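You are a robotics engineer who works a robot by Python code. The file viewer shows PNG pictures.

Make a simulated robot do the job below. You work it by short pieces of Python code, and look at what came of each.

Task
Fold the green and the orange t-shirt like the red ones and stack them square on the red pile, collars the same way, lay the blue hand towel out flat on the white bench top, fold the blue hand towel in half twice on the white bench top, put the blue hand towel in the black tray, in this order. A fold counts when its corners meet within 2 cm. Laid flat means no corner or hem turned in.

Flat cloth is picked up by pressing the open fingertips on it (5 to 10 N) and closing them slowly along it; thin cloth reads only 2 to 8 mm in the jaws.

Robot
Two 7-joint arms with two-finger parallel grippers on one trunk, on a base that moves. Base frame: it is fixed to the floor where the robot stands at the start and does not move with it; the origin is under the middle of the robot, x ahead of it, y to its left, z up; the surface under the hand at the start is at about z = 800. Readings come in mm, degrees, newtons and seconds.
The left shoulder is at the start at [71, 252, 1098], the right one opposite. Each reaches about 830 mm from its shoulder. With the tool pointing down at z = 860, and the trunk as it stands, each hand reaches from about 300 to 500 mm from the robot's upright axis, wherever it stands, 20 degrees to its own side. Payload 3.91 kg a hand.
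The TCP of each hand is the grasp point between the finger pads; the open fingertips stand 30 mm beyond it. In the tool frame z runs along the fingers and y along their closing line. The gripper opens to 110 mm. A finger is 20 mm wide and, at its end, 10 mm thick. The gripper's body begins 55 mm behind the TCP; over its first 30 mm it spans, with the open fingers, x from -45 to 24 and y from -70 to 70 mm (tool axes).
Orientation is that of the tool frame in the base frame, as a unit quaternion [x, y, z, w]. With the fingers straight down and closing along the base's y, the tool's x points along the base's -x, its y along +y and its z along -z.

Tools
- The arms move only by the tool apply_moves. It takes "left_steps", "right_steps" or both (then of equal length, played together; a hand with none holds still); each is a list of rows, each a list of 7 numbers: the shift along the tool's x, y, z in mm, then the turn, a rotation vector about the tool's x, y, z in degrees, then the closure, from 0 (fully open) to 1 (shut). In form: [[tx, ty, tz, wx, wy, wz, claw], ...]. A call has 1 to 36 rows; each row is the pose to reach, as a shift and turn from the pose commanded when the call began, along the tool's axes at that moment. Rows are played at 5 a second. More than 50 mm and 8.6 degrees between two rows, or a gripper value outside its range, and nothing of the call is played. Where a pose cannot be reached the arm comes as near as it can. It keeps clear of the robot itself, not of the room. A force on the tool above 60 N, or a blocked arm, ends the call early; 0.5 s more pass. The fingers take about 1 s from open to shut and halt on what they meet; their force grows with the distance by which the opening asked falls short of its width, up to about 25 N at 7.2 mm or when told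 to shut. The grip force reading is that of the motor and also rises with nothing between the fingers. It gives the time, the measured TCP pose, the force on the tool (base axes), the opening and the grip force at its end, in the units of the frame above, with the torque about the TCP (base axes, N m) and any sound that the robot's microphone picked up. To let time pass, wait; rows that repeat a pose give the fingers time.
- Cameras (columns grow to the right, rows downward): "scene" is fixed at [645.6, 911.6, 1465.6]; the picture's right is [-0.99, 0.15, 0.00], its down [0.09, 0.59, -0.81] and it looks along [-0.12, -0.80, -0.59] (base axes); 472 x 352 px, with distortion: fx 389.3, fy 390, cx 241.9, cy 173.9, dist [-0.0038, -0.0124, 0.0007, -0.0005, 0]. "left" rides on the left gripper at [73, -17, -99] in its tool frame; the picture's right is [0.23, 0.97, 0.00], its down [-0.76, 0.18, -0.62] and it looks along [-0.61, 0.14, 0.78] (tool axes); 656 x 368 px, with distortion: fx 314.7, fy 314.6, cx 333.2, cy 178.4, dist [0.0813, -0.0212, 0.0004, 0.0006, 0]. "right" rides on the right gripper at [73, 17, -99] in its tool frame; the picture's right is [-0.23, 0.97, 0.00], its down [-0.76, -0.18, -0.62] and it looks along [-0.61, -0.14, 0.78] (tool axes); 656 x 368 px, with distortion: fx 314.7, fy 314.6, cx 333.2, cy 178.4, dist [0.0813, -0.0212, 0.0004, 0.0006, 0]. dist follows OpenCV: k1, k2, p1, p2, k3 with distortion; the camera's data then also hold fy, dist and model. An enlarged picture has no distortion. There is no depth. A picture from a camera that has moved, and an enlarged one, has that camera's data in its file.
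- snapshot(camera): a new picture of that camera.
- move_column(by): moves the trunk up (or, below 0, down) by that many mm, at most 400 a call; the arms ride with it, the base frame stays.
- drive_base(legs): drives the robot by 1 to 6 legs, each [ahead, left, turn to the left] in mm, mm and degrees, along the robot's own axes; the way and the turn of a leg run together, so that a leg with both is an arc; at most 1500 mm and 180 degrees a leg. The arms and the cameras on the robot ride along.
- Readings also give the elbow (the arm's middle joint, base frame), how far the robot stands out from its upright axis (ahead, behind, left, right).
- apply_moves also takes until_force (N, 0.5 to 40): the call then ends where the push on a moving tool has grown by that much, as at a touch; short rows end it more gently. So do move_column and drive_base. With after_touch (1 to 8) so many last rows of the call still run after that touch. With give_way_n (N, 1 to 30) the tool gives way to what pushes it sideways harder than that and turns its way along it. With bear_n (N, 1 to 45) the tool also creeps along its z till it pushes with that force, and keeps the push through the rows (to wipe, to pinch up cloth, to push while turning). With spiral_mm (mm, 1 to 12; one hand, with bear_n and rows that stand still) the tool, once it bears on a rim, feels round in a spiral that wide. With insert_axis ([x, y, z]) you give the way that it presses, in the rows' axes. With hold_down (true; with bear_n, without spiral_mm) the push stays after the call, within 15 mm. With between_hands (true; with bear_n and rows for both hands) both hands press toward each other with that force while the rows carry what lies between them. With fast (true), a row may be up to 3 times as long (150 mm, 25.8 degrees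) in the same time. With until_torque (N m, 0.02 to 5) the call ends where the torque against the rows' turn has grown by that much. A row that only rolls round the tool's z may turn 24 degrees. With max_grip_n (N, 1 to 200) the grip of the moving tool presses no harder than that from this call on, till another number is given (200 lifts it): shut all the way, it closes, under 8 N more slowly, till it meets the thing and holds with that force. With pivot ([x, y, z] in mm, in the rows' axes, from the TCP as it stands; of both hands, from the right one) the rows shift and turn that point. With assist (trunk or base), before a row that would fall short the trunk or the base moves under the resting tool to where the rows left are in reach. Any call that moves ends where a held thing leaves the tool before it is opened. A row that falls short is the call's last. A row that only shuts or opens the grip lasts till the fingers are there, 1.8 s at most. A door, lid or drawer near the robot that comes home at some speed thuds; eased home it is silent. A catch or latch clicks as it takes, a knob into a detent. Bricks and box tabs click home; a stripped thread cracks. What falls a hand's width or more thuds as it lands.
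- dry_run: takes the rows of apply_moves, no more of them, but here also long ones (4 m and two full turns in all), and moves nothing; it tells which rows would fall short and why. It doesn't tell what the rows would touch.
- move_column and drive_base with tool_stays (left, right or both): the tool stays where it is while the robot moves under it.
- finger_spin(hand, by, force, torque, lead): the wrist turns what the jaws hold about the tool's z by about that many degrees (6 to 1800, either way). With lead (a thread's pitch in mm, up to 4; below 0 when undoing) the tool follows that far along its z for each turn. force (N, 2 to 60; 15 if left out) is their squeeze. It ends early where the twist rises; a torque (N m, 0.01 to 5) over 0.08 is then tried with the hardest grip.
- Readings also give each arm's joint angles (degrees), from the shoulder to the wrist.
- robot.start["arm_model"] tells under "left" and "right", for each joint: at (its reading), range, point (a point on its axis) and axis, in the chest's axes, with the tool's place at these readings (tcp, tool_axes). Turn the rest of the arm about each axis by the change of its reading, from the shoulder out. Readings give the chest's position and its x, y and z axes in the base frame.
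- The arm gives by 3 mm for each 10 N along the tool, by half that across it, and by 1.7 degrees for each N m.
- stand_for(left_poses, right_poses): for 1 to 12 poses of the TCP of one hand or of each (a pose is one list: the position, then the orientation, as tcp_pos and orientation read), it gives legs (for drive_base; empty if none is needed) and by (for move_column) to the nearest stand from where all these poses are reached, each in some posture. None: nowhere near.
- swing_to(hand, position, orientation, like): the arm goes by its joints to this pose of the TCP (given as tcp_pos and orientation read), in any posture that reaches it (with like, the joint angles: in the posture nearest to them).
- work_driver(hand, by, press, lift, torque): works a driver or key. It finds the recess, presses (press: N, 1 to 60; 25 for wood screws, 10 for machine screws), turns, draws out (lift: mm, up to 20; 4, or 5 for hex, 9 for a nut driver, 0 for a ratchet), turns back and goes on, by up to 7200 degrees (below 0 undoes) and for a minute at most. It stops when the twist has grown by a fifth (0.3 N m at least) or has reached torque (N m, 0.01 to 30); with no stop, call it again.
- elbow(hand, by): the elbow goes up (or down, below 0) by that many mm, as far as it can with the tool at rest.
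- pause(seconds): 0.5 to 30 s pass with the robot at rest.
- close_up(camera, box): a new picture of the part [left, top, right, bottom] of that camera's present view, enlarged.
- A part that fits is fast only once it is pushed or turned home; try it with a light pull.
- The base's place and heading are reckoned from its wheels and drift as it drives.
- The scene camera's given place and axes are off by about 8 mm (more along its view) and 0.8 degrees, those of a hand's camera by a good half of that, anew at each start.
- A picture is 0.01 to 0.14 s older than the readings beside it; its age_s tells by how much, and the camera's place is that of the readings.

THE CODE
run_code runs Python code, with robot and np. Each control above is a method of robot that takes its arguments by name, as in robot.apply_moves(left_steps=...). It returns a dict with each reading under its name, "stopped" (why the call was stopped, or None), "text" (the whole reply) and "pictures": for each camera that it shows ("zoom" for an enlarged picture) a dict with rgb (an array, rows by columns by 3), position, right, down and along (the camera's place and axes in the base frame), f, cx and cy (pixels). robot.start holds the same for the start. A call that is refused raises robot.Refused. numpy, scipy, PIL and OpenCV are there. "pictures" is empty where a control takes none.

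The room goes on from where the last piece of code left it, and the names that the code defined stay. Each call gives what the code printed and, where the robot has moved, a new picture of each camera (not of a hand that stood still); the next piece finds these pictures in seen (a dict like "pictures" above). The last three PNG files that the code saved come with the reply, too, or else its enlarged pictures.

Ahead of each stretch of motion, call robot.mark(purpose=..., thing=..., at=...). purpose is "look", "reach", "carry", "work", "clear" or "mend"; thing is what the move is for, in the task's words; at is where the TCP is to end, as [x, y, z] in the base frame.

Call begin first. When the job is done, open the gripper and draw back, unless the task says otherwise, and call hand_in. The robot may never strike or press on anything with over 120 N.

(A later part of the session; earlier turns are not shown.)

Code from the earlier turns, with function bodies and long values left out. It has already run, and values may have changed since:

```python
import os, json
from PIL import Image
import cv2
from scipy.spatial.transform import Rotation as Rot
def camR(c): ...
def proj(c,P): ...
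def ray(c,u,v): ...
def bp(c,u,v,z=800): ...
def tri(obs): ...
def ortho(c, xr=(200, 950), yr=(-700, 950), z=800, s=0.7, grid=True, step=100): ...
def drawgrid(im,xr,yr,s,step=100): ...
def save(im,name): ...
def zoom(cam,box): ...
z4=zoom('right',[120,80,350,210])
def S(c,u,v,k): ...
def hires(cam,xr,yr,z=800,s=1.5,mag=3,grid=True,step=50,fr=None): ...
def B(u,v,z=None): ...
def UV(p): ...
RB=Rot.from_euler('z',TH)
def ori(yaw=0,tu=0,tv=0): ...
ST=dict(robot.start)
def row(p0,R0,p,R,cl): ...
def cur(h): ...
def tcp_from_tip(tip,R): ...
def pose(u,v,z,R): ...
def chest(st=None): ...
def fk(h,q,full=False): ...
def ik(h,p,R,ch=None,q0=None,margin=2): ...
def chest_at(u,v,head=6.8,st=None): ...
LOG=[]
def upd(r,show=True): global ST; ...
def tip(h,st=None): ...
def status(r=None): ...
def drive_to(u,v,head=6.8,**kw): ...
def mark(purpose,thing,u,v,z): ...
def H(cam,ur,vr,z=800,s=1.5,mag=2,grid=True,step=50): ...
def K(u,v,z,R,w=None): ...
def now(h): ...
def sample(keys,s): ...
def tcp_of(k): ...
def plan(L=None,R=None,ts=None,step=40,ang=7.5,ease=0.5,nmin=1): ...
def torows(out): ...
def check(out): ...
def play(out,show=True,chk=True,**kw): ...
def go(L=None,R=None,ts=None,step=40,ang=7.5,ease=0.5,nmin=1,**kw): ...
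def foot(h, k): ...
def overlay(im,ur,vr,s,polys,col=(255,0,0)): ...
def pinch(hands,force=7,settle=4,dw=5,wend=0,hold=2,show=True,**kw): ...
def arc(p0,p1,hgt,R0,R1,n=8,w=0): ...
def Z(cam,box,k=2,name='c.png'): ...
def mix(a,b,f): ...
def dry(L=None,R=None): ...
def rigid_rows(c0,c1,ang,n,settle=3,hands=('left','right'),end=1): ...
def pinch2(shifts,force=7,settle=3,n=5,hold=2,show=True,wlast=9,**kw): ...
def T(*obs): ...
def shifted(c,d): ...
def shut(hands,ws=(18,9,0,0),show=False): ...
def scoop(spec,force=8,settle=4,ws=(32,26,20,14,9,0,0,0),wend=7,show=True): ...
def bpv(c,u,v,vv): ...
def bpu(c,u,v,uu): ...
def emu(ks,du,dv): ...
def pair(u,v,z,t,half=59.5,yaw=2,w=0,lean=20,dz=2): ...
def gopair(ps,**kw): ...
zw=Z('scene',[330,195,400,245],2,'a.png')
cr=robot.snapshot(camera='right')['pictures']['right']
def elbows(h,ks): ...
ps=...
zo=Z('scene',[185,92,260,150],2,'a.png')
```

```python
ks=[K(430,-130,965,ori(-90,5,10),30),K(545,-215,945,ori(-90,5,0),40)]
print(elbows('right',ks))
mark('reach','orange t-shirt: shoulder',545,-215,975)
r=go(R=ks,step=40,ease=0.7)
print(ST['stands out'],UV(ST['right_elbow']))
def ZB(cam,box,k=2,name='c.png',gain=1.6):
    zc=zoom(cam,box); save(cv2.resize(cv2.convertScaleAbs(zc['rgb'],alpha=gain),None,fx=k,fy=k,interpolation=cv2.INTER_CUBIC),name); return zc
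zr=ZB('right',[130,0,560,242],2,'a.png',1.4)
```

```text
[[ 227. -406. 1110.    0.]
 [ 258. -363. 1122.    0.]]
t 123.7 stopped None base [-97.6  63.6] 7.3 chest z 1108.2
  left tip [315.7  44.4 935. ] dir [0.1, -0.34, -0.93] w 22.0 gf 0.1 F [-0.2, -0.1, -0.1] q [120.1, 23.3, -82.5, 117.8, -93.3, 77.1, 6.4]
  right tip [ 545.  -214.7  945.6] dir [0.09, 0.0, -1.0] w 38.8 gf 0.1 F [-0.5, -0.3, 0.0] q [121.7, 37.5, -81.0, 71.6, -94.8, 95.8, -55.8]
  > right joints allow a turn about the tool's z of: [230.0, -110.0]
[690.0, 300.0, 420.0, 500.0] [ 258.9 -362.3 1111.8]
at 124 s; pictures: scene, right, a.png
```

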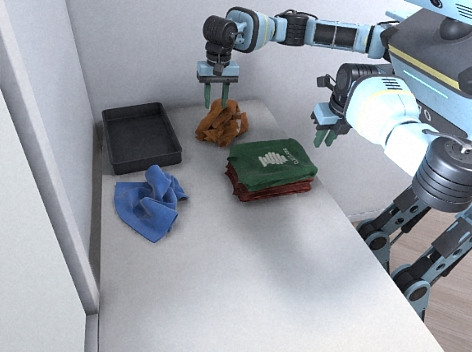

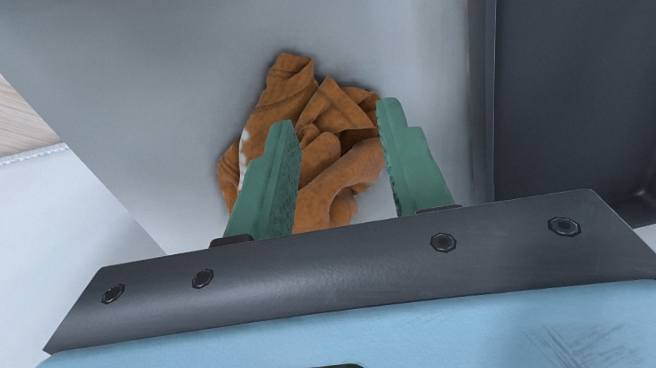

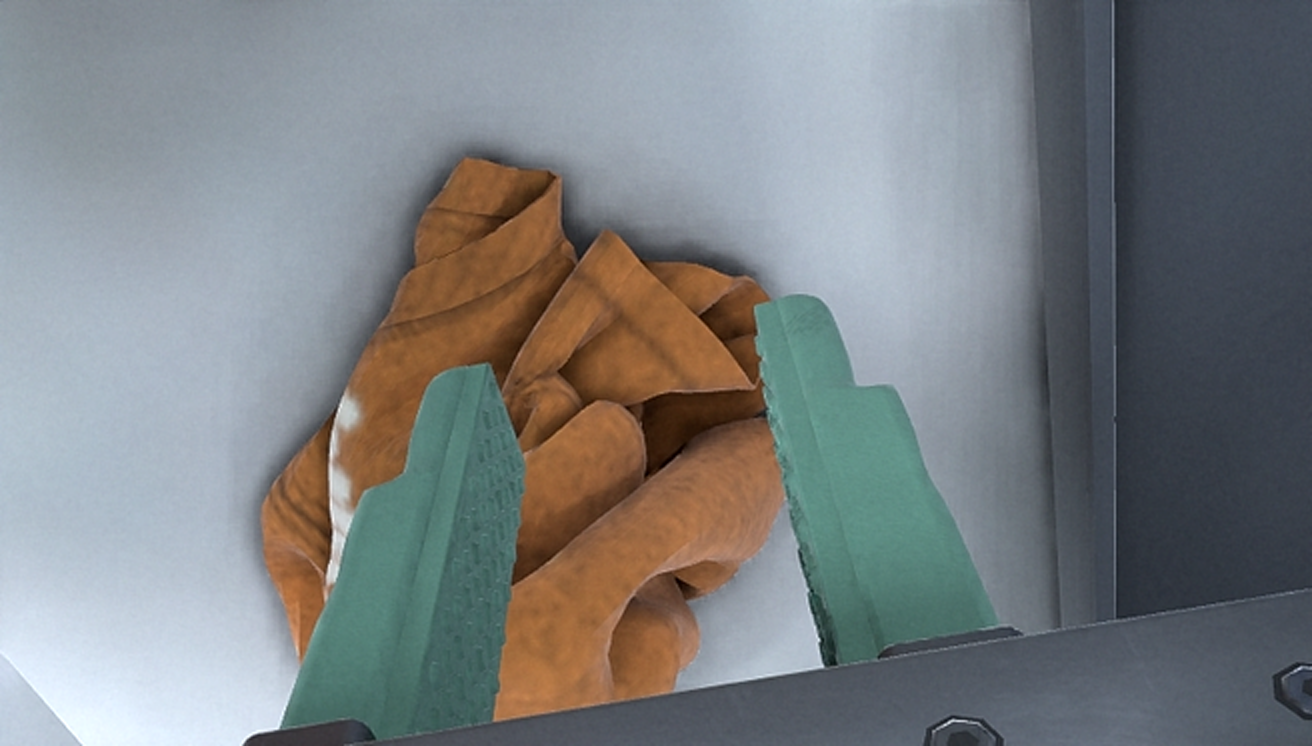

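```python
zo2=shifted(zo,B(-3,-3))
for nm,a,b in (('tip',(555,175),(470,722)),('shoulder pt',(575,255),(447,648)),('other tip',(467,157),(578,718)),('sleeve corner',(607,230),(415,675)),('ring',(545,378),(480,505)),('cuff',(755,387),(243,530)),('front neck',(412,270),(652,632))):
    print(nm,T((zr,*a,2),(zo2,*b,2.2)))
save(cv2.convertScaleAbs(H('right',(420,660),(-340,-160),s=5,step=20,mag=2,z=815),alpha=1.4),'a.png')
```

```text
tip (array([ 537.2, -225.6,  791.9]), [0.0, 0.0])
shoulder pt (array([ 537.7, -245.9,  801. ]), [0.5, 0.5])
other tip (array([ 514.4, -213.5,  796.5]), [1.3, 1.3])
sleeve corner (array([ 547.4, -242.6,  796.9]), [0.3, 0.3])
ring (array([ 522.7, -268.2,  826.7]), [1.3, 1.3])
cuff (array([ 579.5, -294.4,  813.6]), [0.5, 0.5])
front neck (array([ 490.2, -237.3,  802.6]), [1.6, 1.6])
at 124 s; pictures: a.png
```

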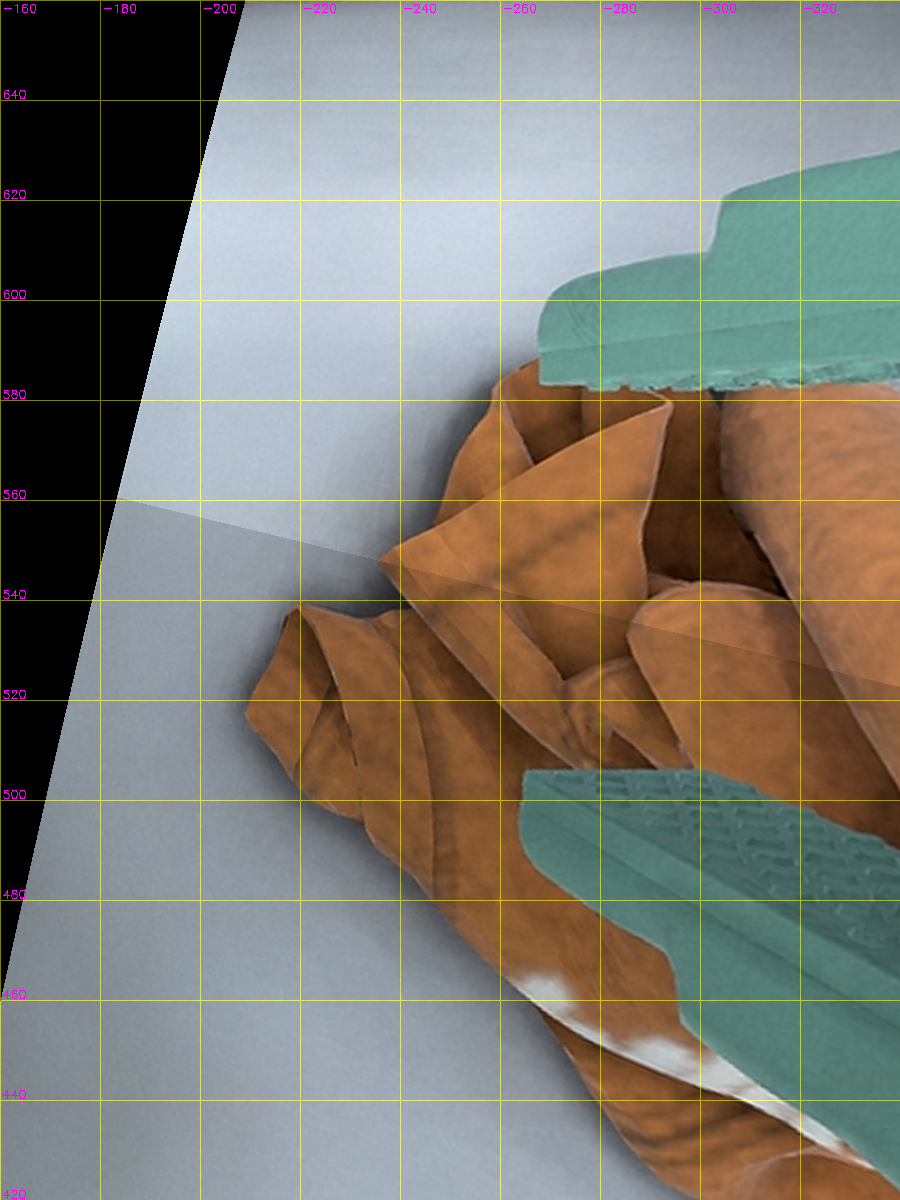

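```python
mark('reach','orange t-shirt: shoulder',531,-223,838)
r=go(R=[K(533,-221,860,ori(-90,0,0),26),K(531,-223,812,ori(-90,0,0),26)],step=28,ease=0.8,show=False)
r=pinch2({'right':(-4,0)},5,settle=3,n=3)
zr=ZB('right',[180,20,480,190],1.5,'a.png',1.4); zs=ZB('scene',[190,95,260,155],1.5,'b.png',1.5)
```

```text
t 132.4 stopped None base [-97.6  63.6] 7.3 chest z 1108.2
  left tip [315.3  44.5 935.1] dir [0.1, -0.34, -0.93] w 22.0 gf 0.1 F [-0.2, -0.3, 0.0] q [120.1, 23.3, -82.5, 117.8, -93.3, 77.1, 6.4]
  right tip [ 527.  -224.1  803.7] dir [-0.0, -0.0, -1.0] w 0.0 gf 7.2 F [-0.6, 0.1, 5.3] q [108.9, 37.9, -84.1, 70.2, -97.9, 86.3, -57.3]
  > right joints allow a turn about the tool's z of: [230.0, -110.0]
at 132 s; pictures: scene, right, a.png, b.png
```

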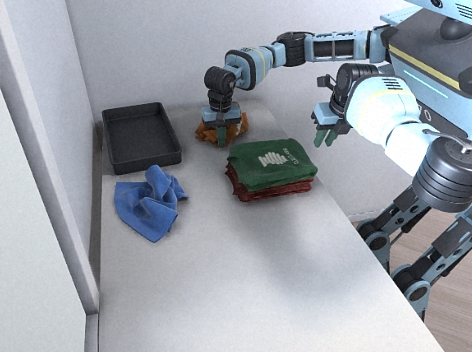

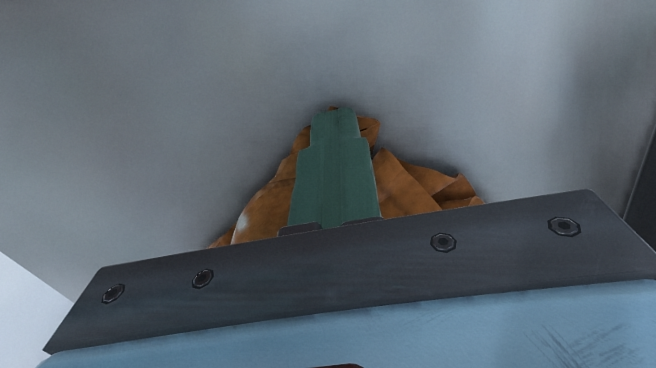

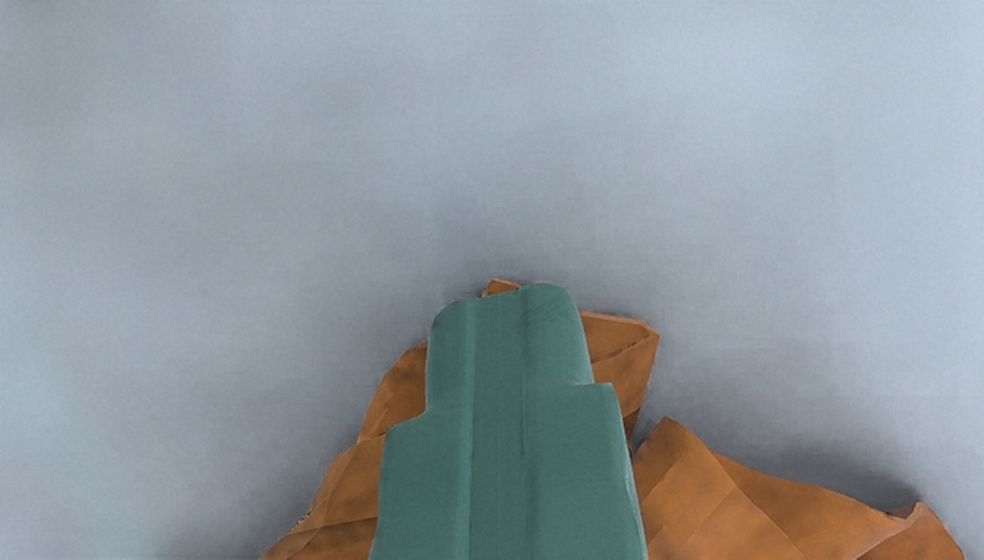

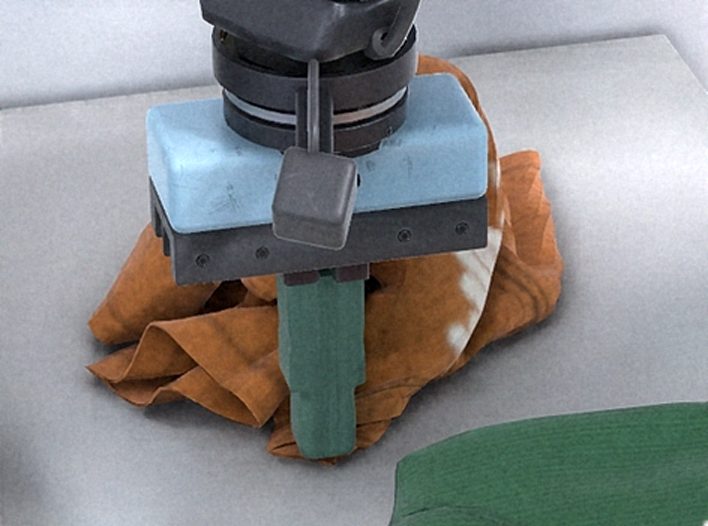

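```python
mark('mend','orange t-shirt: shoulder',533,-222,838)
r=go(R=[K(529,-222,822,ori(-90,-3,0),0),K(534,-221,830,ori(-90,-7,0),38),K(534,-221,822,ori(-90,-8,0),38)],step=12,nmin=6,show=False)
save(cv2.convertScaleAbs(overlay(H('right',(470,600),(-290,-180),s=6,step=10,mag=1,z=808),(470,600),(-290,-180),6,foot('right',now('right'))),alpha=1.4),'a.png')
```

```text
at 134 s; pictures: scene, right, a.png
```

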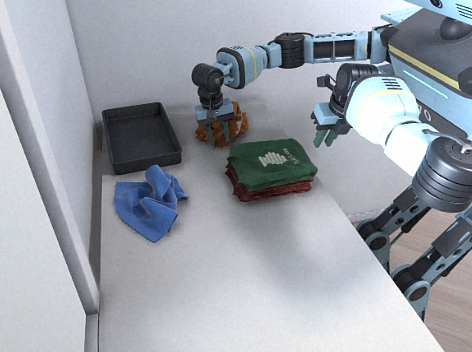

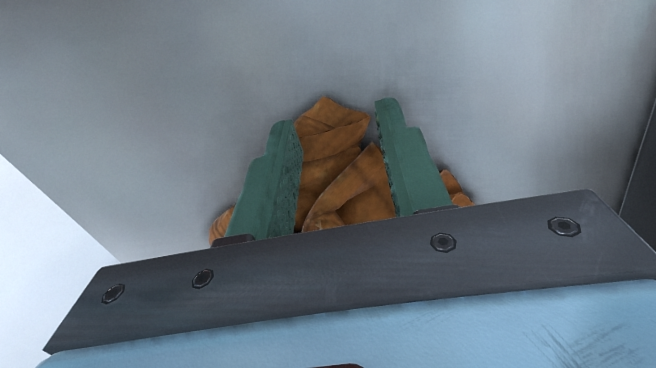

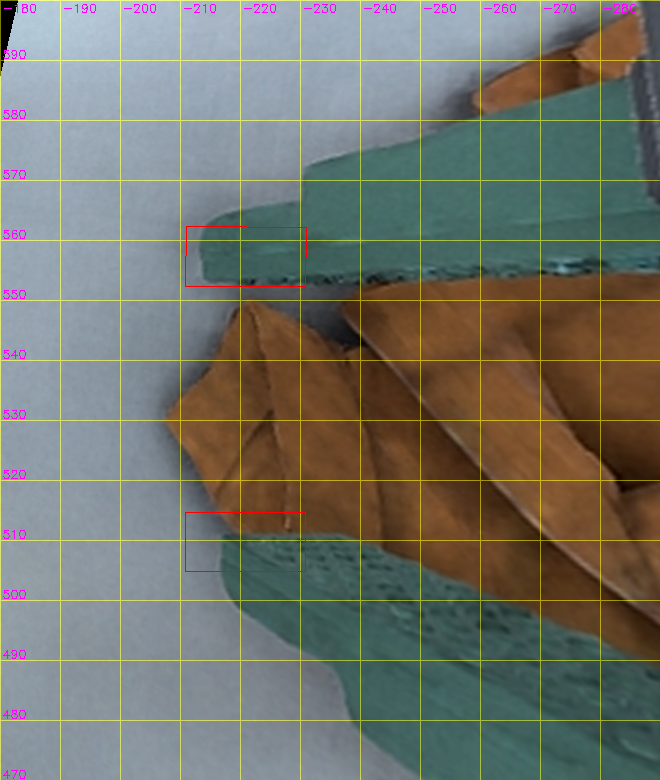

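```python
r=go(R=[K(535,-223,808,ori(-90,-4,0),38)],step=10,show=False)
r=scoop({'right':(-90,0,-4,-12,1)},force=7,settle=3,wend=4)
zr=ZB('right',[180,20,480,190],1.5,'a.png',1.4); zs=ZB('scene',[190,95,260,155],1.5,'b.png',1.5)
```

```text
t 137.1 stopped None base [-97.6  63.6] 7.3 chest z 1108.2
  left tip [315.4  44.6 935.1] dir [0.1, -0.34, -0.93] w 22.0 gf 0.0 F [-0.3, -0.3, 0.1] q [120.1, 23.3, -82.5, 117.8, -93.3, 77.1, 6.4]
  right tip [ 517.9 -222.1  802.8] dir [-0.21, -0.01, -0.98] w 3.6 gf 17.0 F [1.2, 0.7, 6.7] q [109.6, 30.5, -84.5, 55.5, -92.6, 96.1, -64.7]
  > right joints allow a turn about the tool's z of: [230.0, -100.0]
at 137 s; pictures: scene, right, a.png, b.png
```

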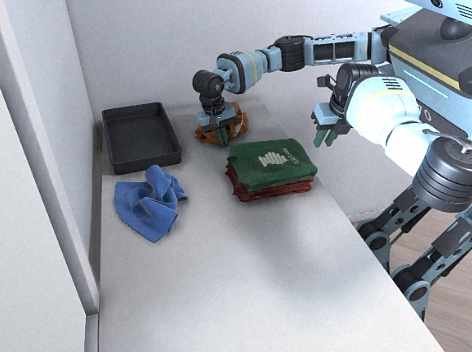

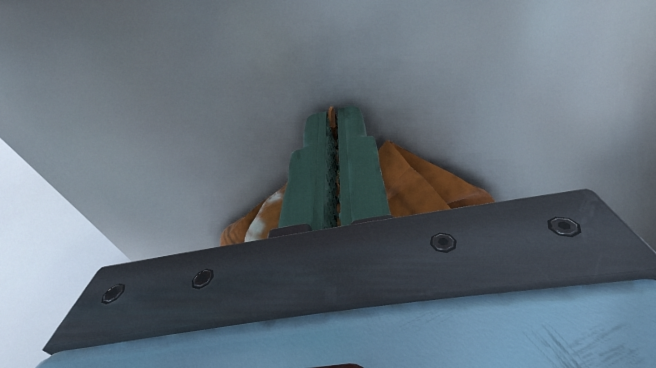

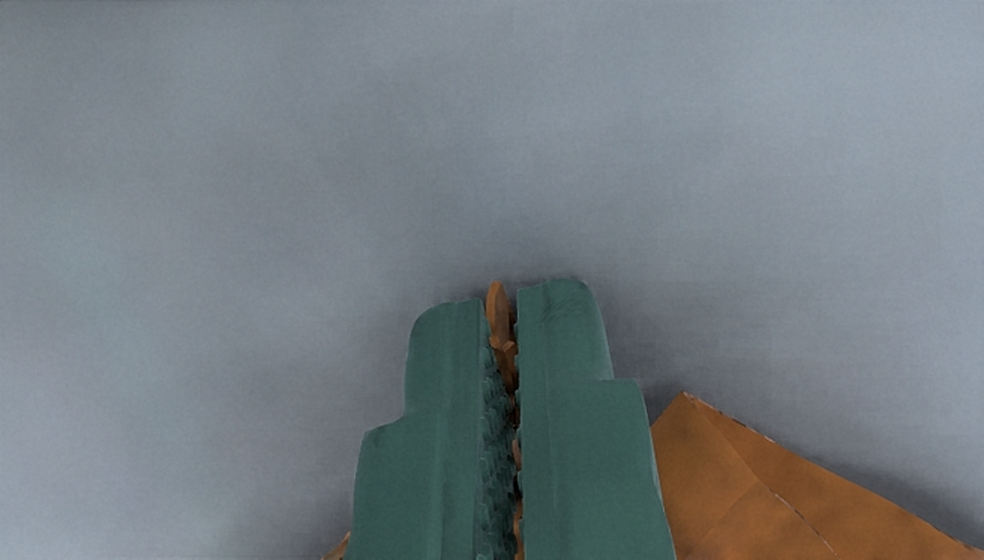

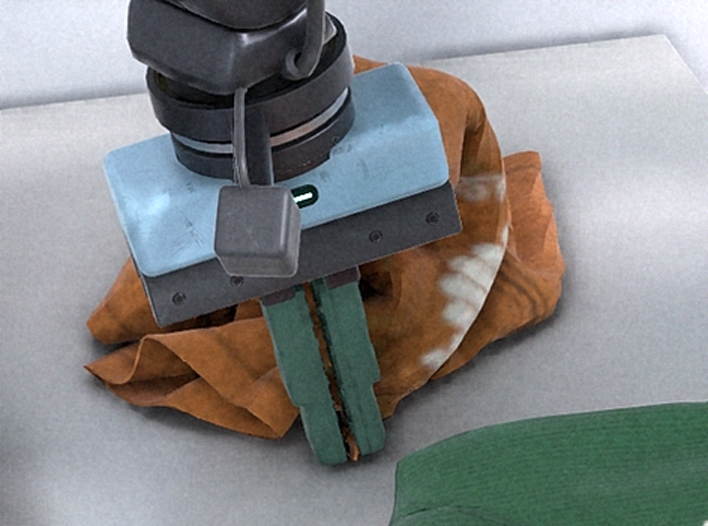

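```python
def oz(zdir,xdir):
    z=np.array(zdir,float); z/=np.linalg.norm(z); x=np.array(xdir,float); x-=z*(x@z); x/=np.linalg.norm(x)
    return RB*Rot.from_matrix(np.array([x,np.cross(z,x),z]).T)
def hz(az,pitch,roll=0):
    """fingers toward azimuth az (0=+u, 90=+v), pitched down by pitch; camera on top; roll about the fingers"""
    a,p=np.radians(az),np.radians(pitch)
    return oz([np.cos(a)*np.cos(p),np.sin(a)*np.cos(p),-np.sin(p)],[np.cos(a)*np.sin(p),np.sin(a)*np.sin(p),np.cos(p)])*Rot.from_euler('z',roll,degrees=True)
for az in (20,40):
    ks=[K(515,-250,900,ori(-90,0,5),0),K(510,-275,1050,hz(70,65),0),K(510,-270,1220,hz(az+10,40),0),K(510,-230,1400,hz(az,15),0)]
    o=plan(R=ks,step=45,ang=8)
    print(len(o['right']),check(o)[:300]); print(elbows('right',o['right'][::2]))
print(ik('right',tcp_of(ks[-1]),ks[-1][1]))
```

```text
21 every row is in reach
[[ 267. -342. 1053.    0.]
 [ 248. -376. 1067.    0.]
 [ 229. -403. 1085.    0.]
 [ 215. -418. 1102.    0.]
 [ 203. -429. 1115.    0.]
 [ 186. -443. 1123.    0.]
 [ 174. -452. 1129.    0.]
 [ 174. -451. 1140.    0.]
 [ 182. -442. 1153.    0.]
 [ 198. -424. 1168.    0.]
 [ 212. -405. 1183.    0.]]
18 every row is in reach
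[[ 266. -343. 1053.    0.]
 [ 246. -379. 1068.    0.]
 [ 227. -405. 1085.    0.]
 [ 213. -420. 1102.    0.]
 [ 202. -430. 1118.    0.]
 [ 192. -437. 1133.    0.]
 [ 192. -435. 1148.    0.]
 [ 200. -424. 1162.    0.]
 [ 210. -410. 1175.    0.]]
(array([133.2,  44.1, -33.7,  74. , -90.5,  81. ,  -5.1]), 0.0, 0.0)
at 137 s; pictures: scene
```

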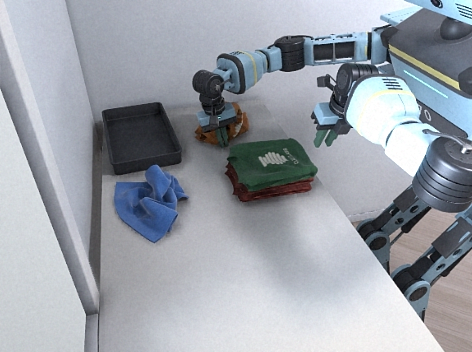

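```python
ks=[K(540,-228,900,ori(-95,-2,3),0),K(585,-230,1050,hz(65,72),0),K(610,-222,1220,hz(35,48),0),K(590,-205,1400,hz(20,20),0)]
o=plan(R=ks,step=38,ang=8,ease=0.6)
E=elbows('right',o['right']); print(len(o['right']),E[:,1].min())
if E[:,1].min()>-415:
    mark('carry','orange t-shirt: lift it clear',565,-212,1410)
    r=play(o); print(ST['stands out'],UV(ST['right_elbow']))
    zs=ZB('scene',[120,0,320,170],2,'b.png',1.5)
```

```text
22 -352.0
t 142.1 stopped None base [-97.6  63.6] 7.3 chest z 1107.3
  left tip [315.6  44.5 934.9] dir [0.09, -0.34, -0.94] w 22.0 gf 0.1 F [-0.3, -0.2, 0.0] q [120.2, 23.3, -82.4, 117.8, -93.2, 77.2, 6.4]
  right tip [ 590.1 -205.9 1397. ] dir [0.88, 0.32, -0.34] w 3.2 gf 15.1 F [-0.2, -0.3, -0.9] q [147.5, 38.4, -62.3, 65.8, -100.9, 70.5, 11.2]
  > right joints allow a turn about the tool's z of: [160.0, -180.0]
[690.0, 300.0, 420.0, 510.0] [ 216.8 -369.2 1238.1]
at 142 s; pictures: scene, right, b.png
```

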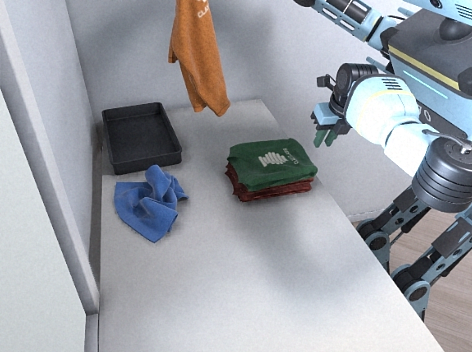

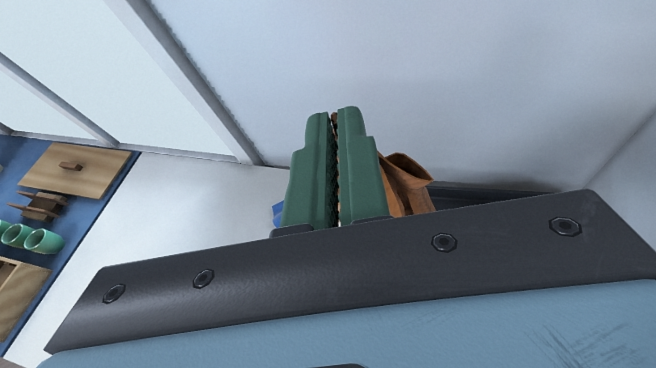

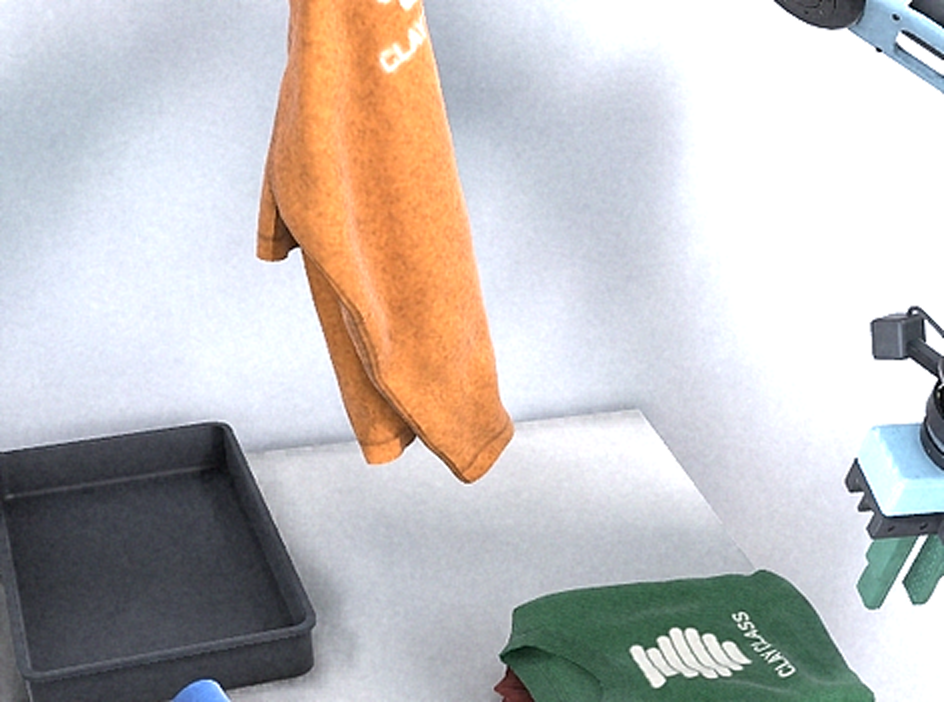

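```python
print('bottom',bpv(*S(zs,467,482,2),-170),bpv(*S(zs,467,482,2),-220))
print([(i,r_['clock'],list(r_['pictures'].keys())) for i,r_ in enumerate(LOG)][:22])
print(sorted(os.listdir('.'))[:60])
```

```text
bottom [ 547.3 -170.   927.1] [ 537.2 -220.   900.2]
[(0, 4.0, []), (1, 6.2, []), (2, 7.7, []), (3, 12.8, []), (4, 17.7, []), (5, 19.1, []), (6, 21.7, []), (7, 24.8, []), (8, 25.9, []), (9, 28.9, []), (10, 30.2, []), (11, 38.3, []), (12, 40.5, []), (13, 45.1, []), (14, 46.8, []), (15, 48.7, []), (16, 49.8, []), (17, 52.2, []), (18, 57.5, []), (19, 58.6, []), (20, 62.0, []), (21, 63.4, [])]
['.link', '.mark', '.new', '.shown', 'a.png', 'b.png', 'c.png', 'now.json', 'o_left.png', 'o_right.png', 'o_scene.png', 'pics', 'printed.txt']
at 142 s; pictures: none, as the robot has not moved
```

```python
print(sorted(f for f in os.listdir('pics') if 'zoom' not in f)[:50])
```

```text
['000_left.json', '000_left.png', '000_right.json', '000_right.png', '000_scene.json', '000_scene.png', '001_left.json', '001_left.png', '001_right.json', '001_right.png', '001_scene.json', '001_scene.png', '011_scene.json', '011_scene.png', '018_left.json', '018_left.png', '036_left.json', '036_left.png', '036_right.json', '036_right.png', '036_scene.json', '036_scene.png', '055_left.json', '055_left.png', '055_right.json', '055_right.png', '055_scene.json', '055_scene.png', '057_left.json', '057_left.png', '057_right.json', '057_right.png', '057_scene.json', '057_scene.png', '058_left.json', '058_left.png', '063_right.json', '063_right.png', '068_scene.json', '068_scene.png', '077_left.json', '077_left.png', '077_right.json', '077_right.png', '077_scene.json', '077_scene.png', '078_left.json', '078_left.png', '083_right.json', '083_right.png']
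at 142 s; pictures: none, as the robot has not moved
```

```python
def loadpic(stem):
    c=json.load(open('pics/'+stem+'.json')); c={k:(np.array(v) if isinstance(v,list) else v) for k,v in c.items()}
    c['rgb']=np.array(Image.open('pics/'+stem+'.png').convert('RGB')); return c
seenpos=set(); cands=[]
for f in sorted(os.listdir('pics')):
    if f.endswith('_left.json'):
        c=loadpic(f[:-5]); 
        if 'position' not in c: continue
        al=UV(c['along']); key=tuple(np.round(c['position']))
        if al[0]<-0.15 and key not in seenpos: seenpos.add(key); print(f,UV(c['position']),np.round(al,2).tolist()); cands.append(c)
ims=[cv2.resize(c['rgb'][:,356:],None,fx=2,fy=2,interpolation=cv2.INTER_CUBIC) for c in cands[:4]]
save(np.hstack(ims[:2]),'a.png'); save(np.hstack(ims[2:4]),'b.png')
```

```text
150_left.json [313.5 439.6 951.7] [-0.46, 0.61, -0.65]
164_left.json [577.5 438.6 916.6] [-0.52, 0.6, -0.61]
278_left.json [707.1 388.  983.8] [-0.15, 0.3, -0.94]
340_left.json [587.4 387.8 999.5] [-0.25, 0.31, -0.92]
352_left.json [586.7 392.8 946. ] [-0.42, 0.32, -0.85]
at 142 s; pictures: a.png, b.png
```

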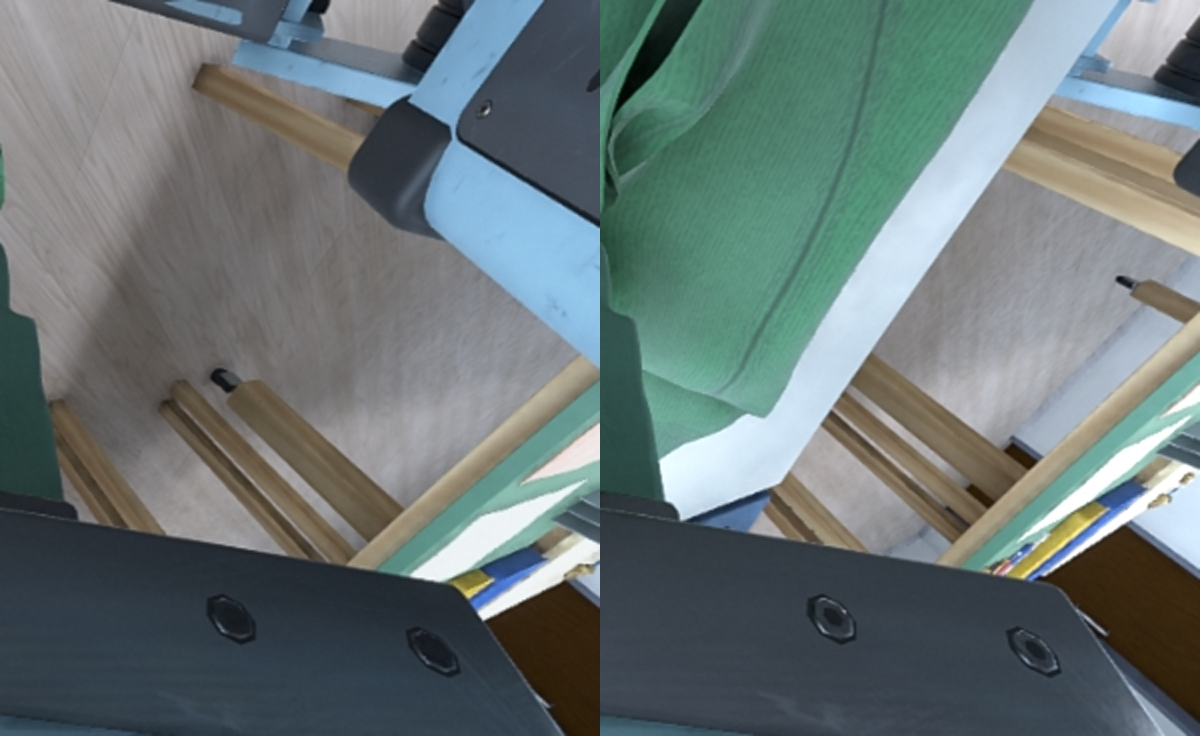

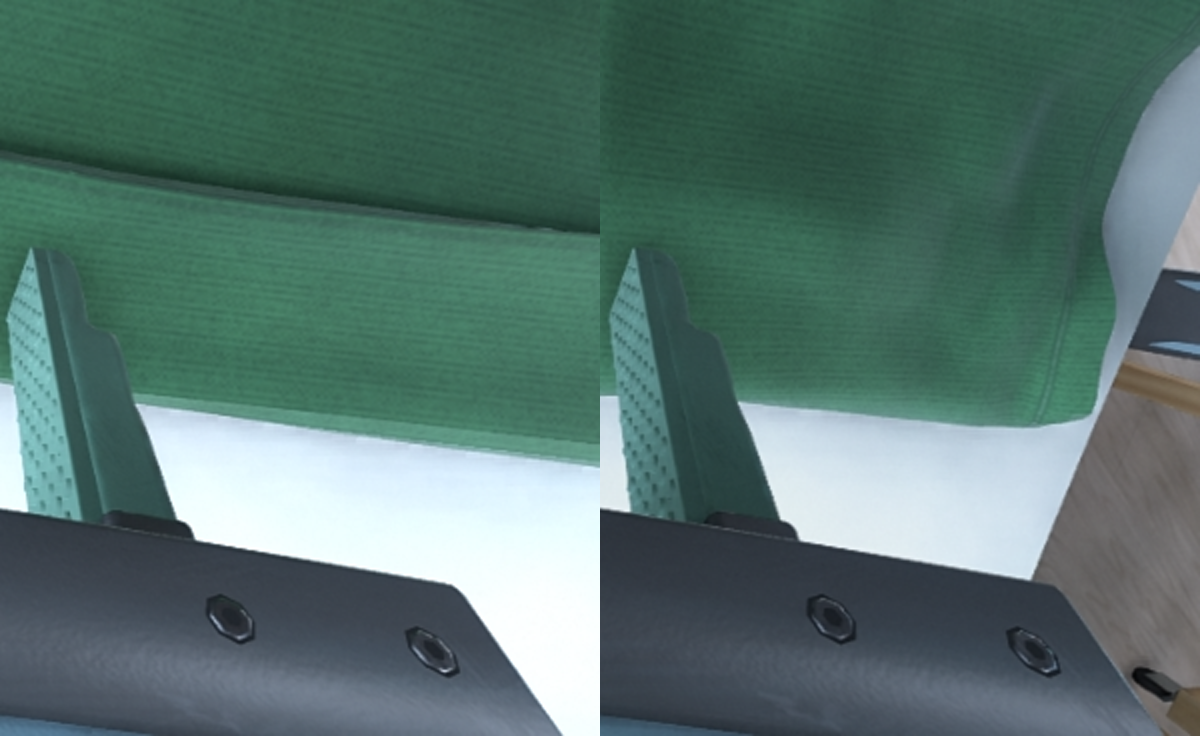

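```python
c1,c2=cands[0],cands[1]
f=lambda c,x,y:(c,356+x/2,y/2)
for x,y in ((200,80),(165,402),(55,402),(215,375)): print('foot',UV(bp(*f(c1,x,y),0)))
for a,b in (((487,575),(503,505)),((522,480),(568,412)),((590,567),(566,500))):
    P,e=tri([f(c1,*a),f(c2,*b)]); print(UV(P),e)
for z in (700,750,800): print(z,[UV(bp(*f(c1,x,y),z)).round() for x,y in ((352,565),(583,358))],[UV(bp(*f(c2,x,y),z)).round() for x,y in ((340,562),(598,315))])
```

```text
foot [-723.   682.6   -0. ]
foot [-1209.5  1639.9     0. ]
foot [-740.7 1555.5    0. ]
foot [-1371.   1546.2     0. ]
[-1004.8  1219.9   831.9] [2.6, 2.6]
[-555.1  839.7  824.2] [0.9, 0.9]
[-1783.5  1480.1   865.8] [7.9, 7.9]
700 [array([-958., 1374.,  700.]), array([-935.,  817.,  700.])] [array([-1153.,  1706.,   700.]), array([-1091.,   853.,   700.])]
750 [array([-706., 1188.,  750.]), array([-687.,  742.,  750.])] [array([-754., 1413.,  750.]), array([-706.,  758.,  750.])]
800 [array([-453., 1003.,  800.]), array([-439.,  667.,  800.])] [array([-354., 1121.,  800.]), array([-321.,  662.,  800.])]
at 142 s; pictures: none, as the robot has not moved
```

```python
mark('carry','orange t-shirt: to the free bench top',450,300,1325)
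r=drive_to(-70,370,show=False) if False else drive_to(-70,370)
ks=[K(520,230,1370,hz(50,22),0),K(470,330,1320,hz(80,25),0)]
kl=[K(350,470,1000,ori(90,5,-35),40),K(400,560,1080,hz(-85,35),50)]
r=go(R=ks,L=kl,step=30,ang=6,ease=0.8)
```

```text
leg [ 28.9 306.3  -0.5]
t 145.3 stopped None base [-68.8 374.7] 6.8 chest z 1107.3
  left tip [344.9 350.1 935. ] dir [0.09, -0.34, -0.93] w 22.0 gf 0.1 F [-0.2, -0.2, 0.2] q [120.2, 23.3, -82.4, 117.8, -93.2, 77.2, 6.4]
  right tip [ 617.7   97.1 1396. ] dir [0.89, 0.31, -0.34] w 3.2 gf 16.1 F [-0.1, 0.1, -0.9] q [147.4, 38.4, -62.3, 65.8, -100.8, 70.5, 11.1]
t 149.1 stopped None base [-68.9 374.6] 6.8 chest z 1109.0
  left tip [ 400.2  559.4 1080.2] dir [0.07, -0.82, -0.57] w 50.0 gf 0.0 F [-0.4, -0.6, 0.1] q [108.3, 64.9, -56.4, 110.8, -52.1, 69.6, -38.8]
  right tip [ 469.4  329.6 1320.3] dir [0.16, 0.89, -0.42] w 3.2 gf 15.8 F [-0.2, 0.3, -0.9] q [131.5, 28.3, -47.5, 78.4, -64.8, 76.9, -16.4]
  > left joints allow a turn about the tool's z of: [140.0, -220.0]
  > right joints allow a turn about the tool's z of: [220.0, -160.0]
at 149 s; pictures: scene, right, left
```

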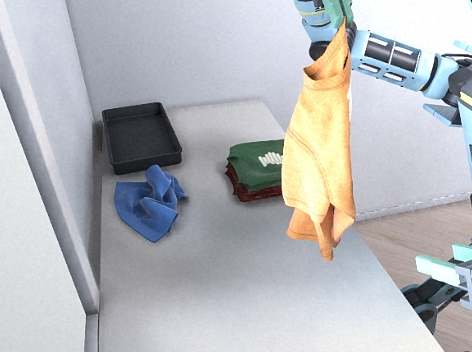

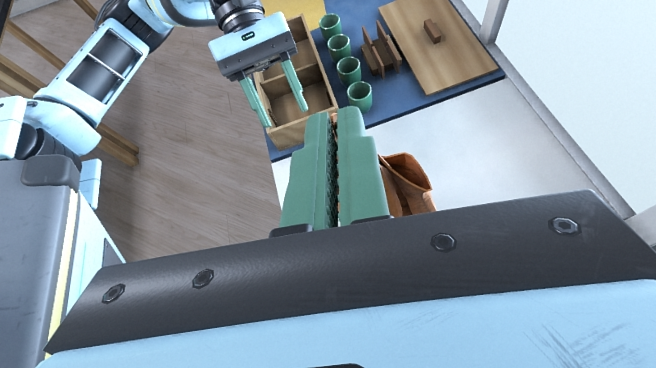

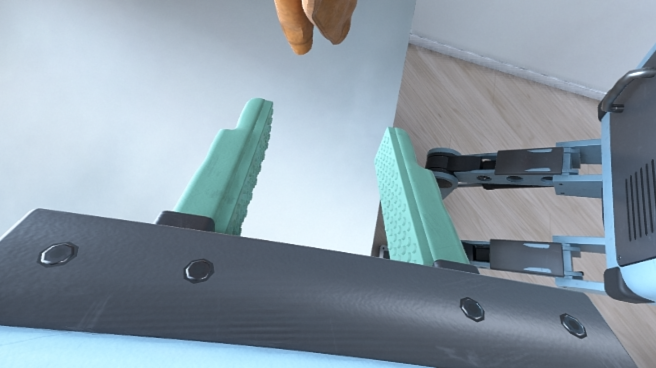

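```python
zs=ZB('scene',[230,0,400,127],2.2,'a.png',0.85); zs2=ZB('scene',[220,115,420,265],2.2,'b.png',0.85)
```

```text
at 151 s; pictures: a.png, b.png
```

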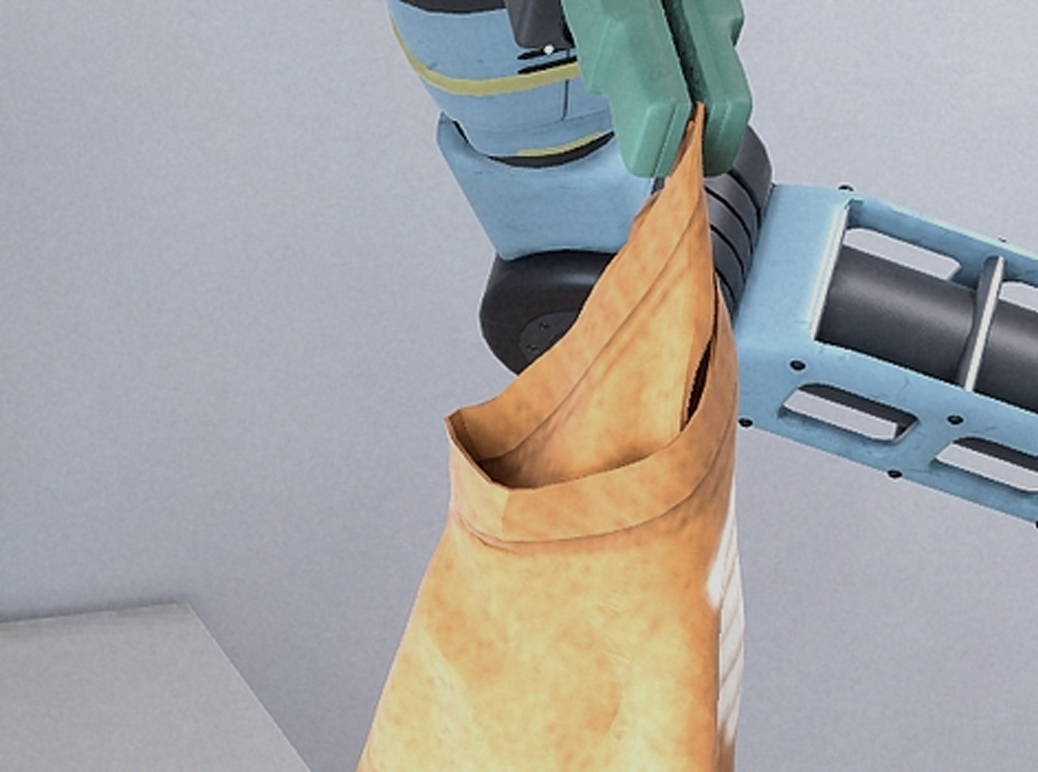

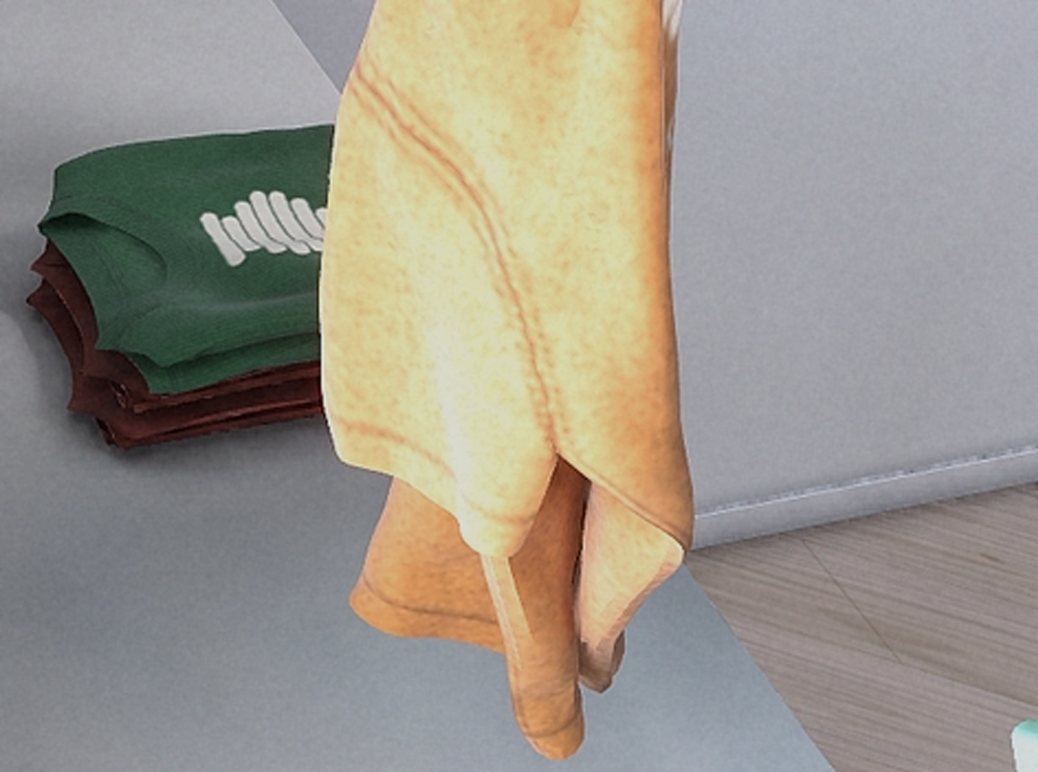

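```python
ks=[K(420,400,1320,hz(118,22),0)]
kl=[K(520,560,1140,hz(-115,0),50)]
print(ik('right',tcp_of(ks[0]),ks[0][1]),ik('left',tcp_of(kl[0]),kl[0][1]))
mark('reach','orange t-shirt: other shoulder',480,455,1138)
r=go(R=ks,L=kl,step=25,ang=5,ease=1)
if r:
    zs=ZB('scene',[260,0,472,200],2.2,'a.png',0.85); zl=ZB('left',[130,0,530,225],1.6,'b.png',1.0)
```

```text
(array([133.9,   8.7, -47.1,  50.8, -43.8,  96.9, -46. ]), 0.0, 0.0) (array([111.1,  25.3, -45.5,  36.8, -32.1, 111.4, -72.6]), 0.0, 0.0)
t 153.8 stopped None base [-68.9 374.6] 6.8 chest z 1106.3
  left tip [ 519.   559.4 1140.4] dir [-0.42, -0.91, -0.01] w 50.0 gf 0.0 F [-0.4, -0.6, -0.1] q [112.8, 26.8, -51.5, 37.8, -27.4, 109.9, -73.8]
  right tip [ 420.2  399.9 1319.5] dir [-0.43, 0.82, -0.38] w 3.2 gf 16.0 F [0.2, 0.1, -1.0] q [133.0, 7.0, -42.1, 50.1, -48.3, 98.9, -44.4]
  > left joints allow a turn about the tool's z of: [100.0, -260.0]
  > right joints allow a turn about the tool's z of: [240.0, -130.0]
at 154 s; pictures: scene, right, left, a.png, b.png
```

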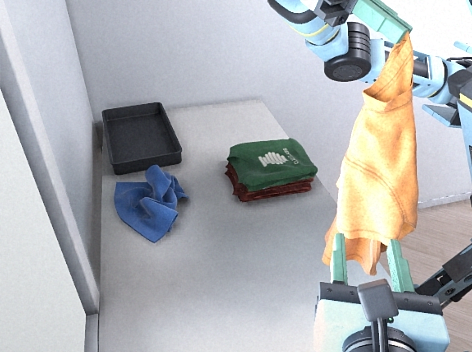

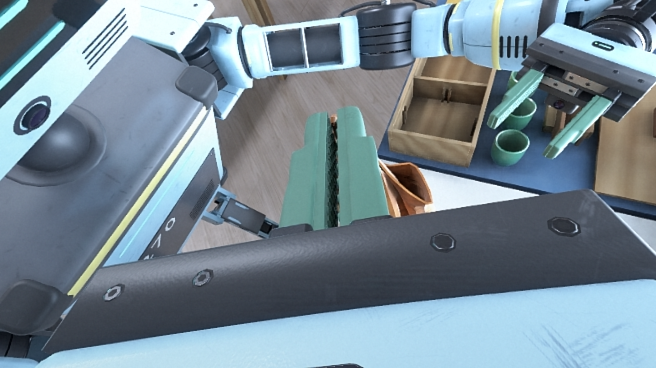

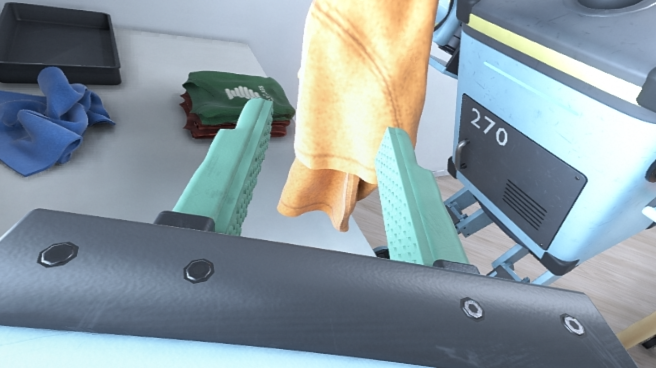

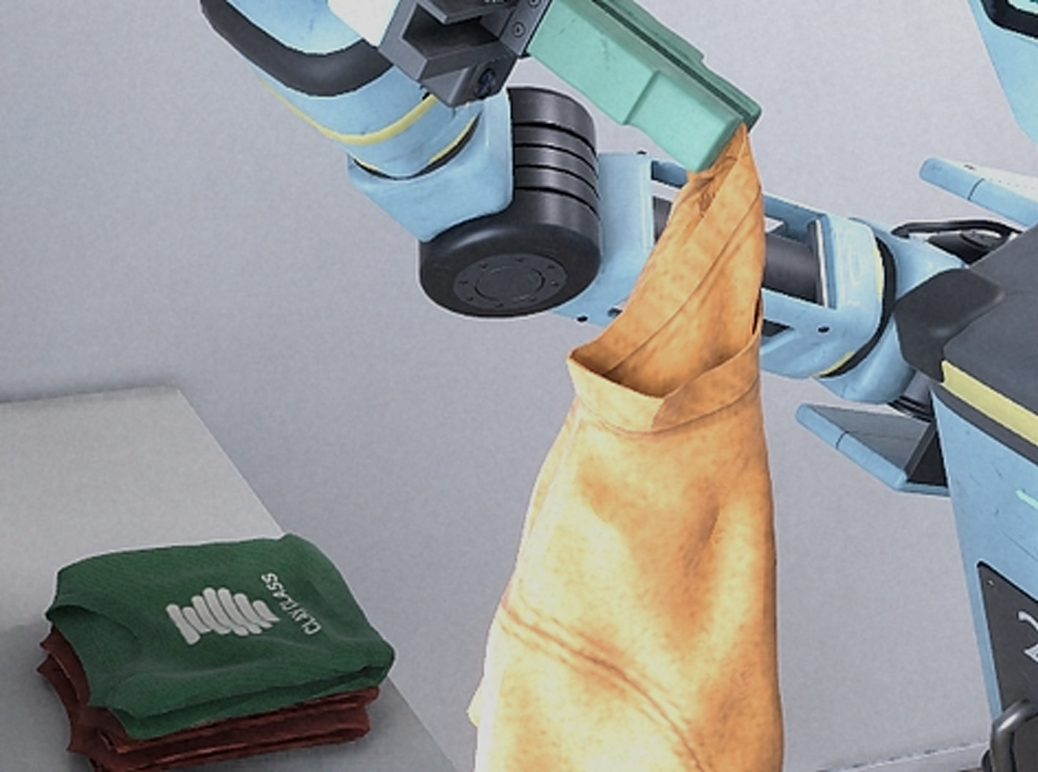

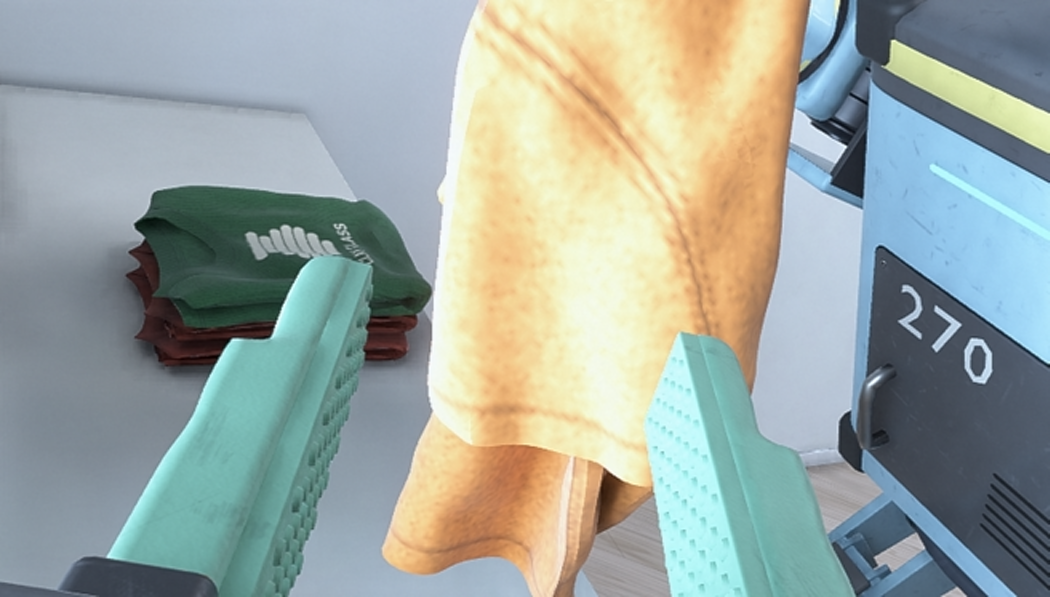

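```python
ks=[K(450,350,1322,hz(65,22),0),K(500,290,1324,hz(10,22),0),K(545,250,1325,hz(-40,20),0)]
kl=[K(450,540,1145,hz(-88,0),50),K(400,460,1150,hz(-58,0),50),K(370,340,1160,hz(-30,0),50)]
print(ik('right',tcp_of(ks[-1]),ks[-1][1]),ik('left',tcp_of(kl[-1]),kl[-1][1]))
r=go(R=ks,L=kl,ts=[0,1,2,3],step=30,ang=7,ease=0.6)
if r:
    robot.pause(seconds=1.0) if False else None
    zs=ZB('scene',[170,0,420,190],2.2,'a.png',0.9); zl=ZB('left',[130,0,530,225],1.6,'b.png',1.0)
```

```text
(array([ 166.8,    5.2, -103.4,   71.5, -114.9,  105.9,   86.9]), 0.0, 0.0) (array([ 142.1,   22.4,  -91.6,  142. , -162. ,   87.7,  101.6]), 7.5, 0.3)
NOT PLAYED: left hand would fall short: row 23, 24, 25, 26, 27, 28, 29, 30, 31, 32 (row 23: joint 4 at its end (1 is at the shoulder); short by 8.0 mm and 2.0 degrees; the last pose is in reach with the trunk moved by -50.0 mm; with assist the robot looks for a place from which the rows are in reach)
right hand would fall short: row 19, 20, 21, 22, 23, 24, 25, 26, 27, 28, 29, 30, 31, 32 (row 19: the arm would meet the robot's body; short by 4.0 mm and 4.0 degrees; another posture of the arm reaches the last pose; with assist the robot looks for a place from which the rows are in reach)
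at 154 s; pictures: scene
```

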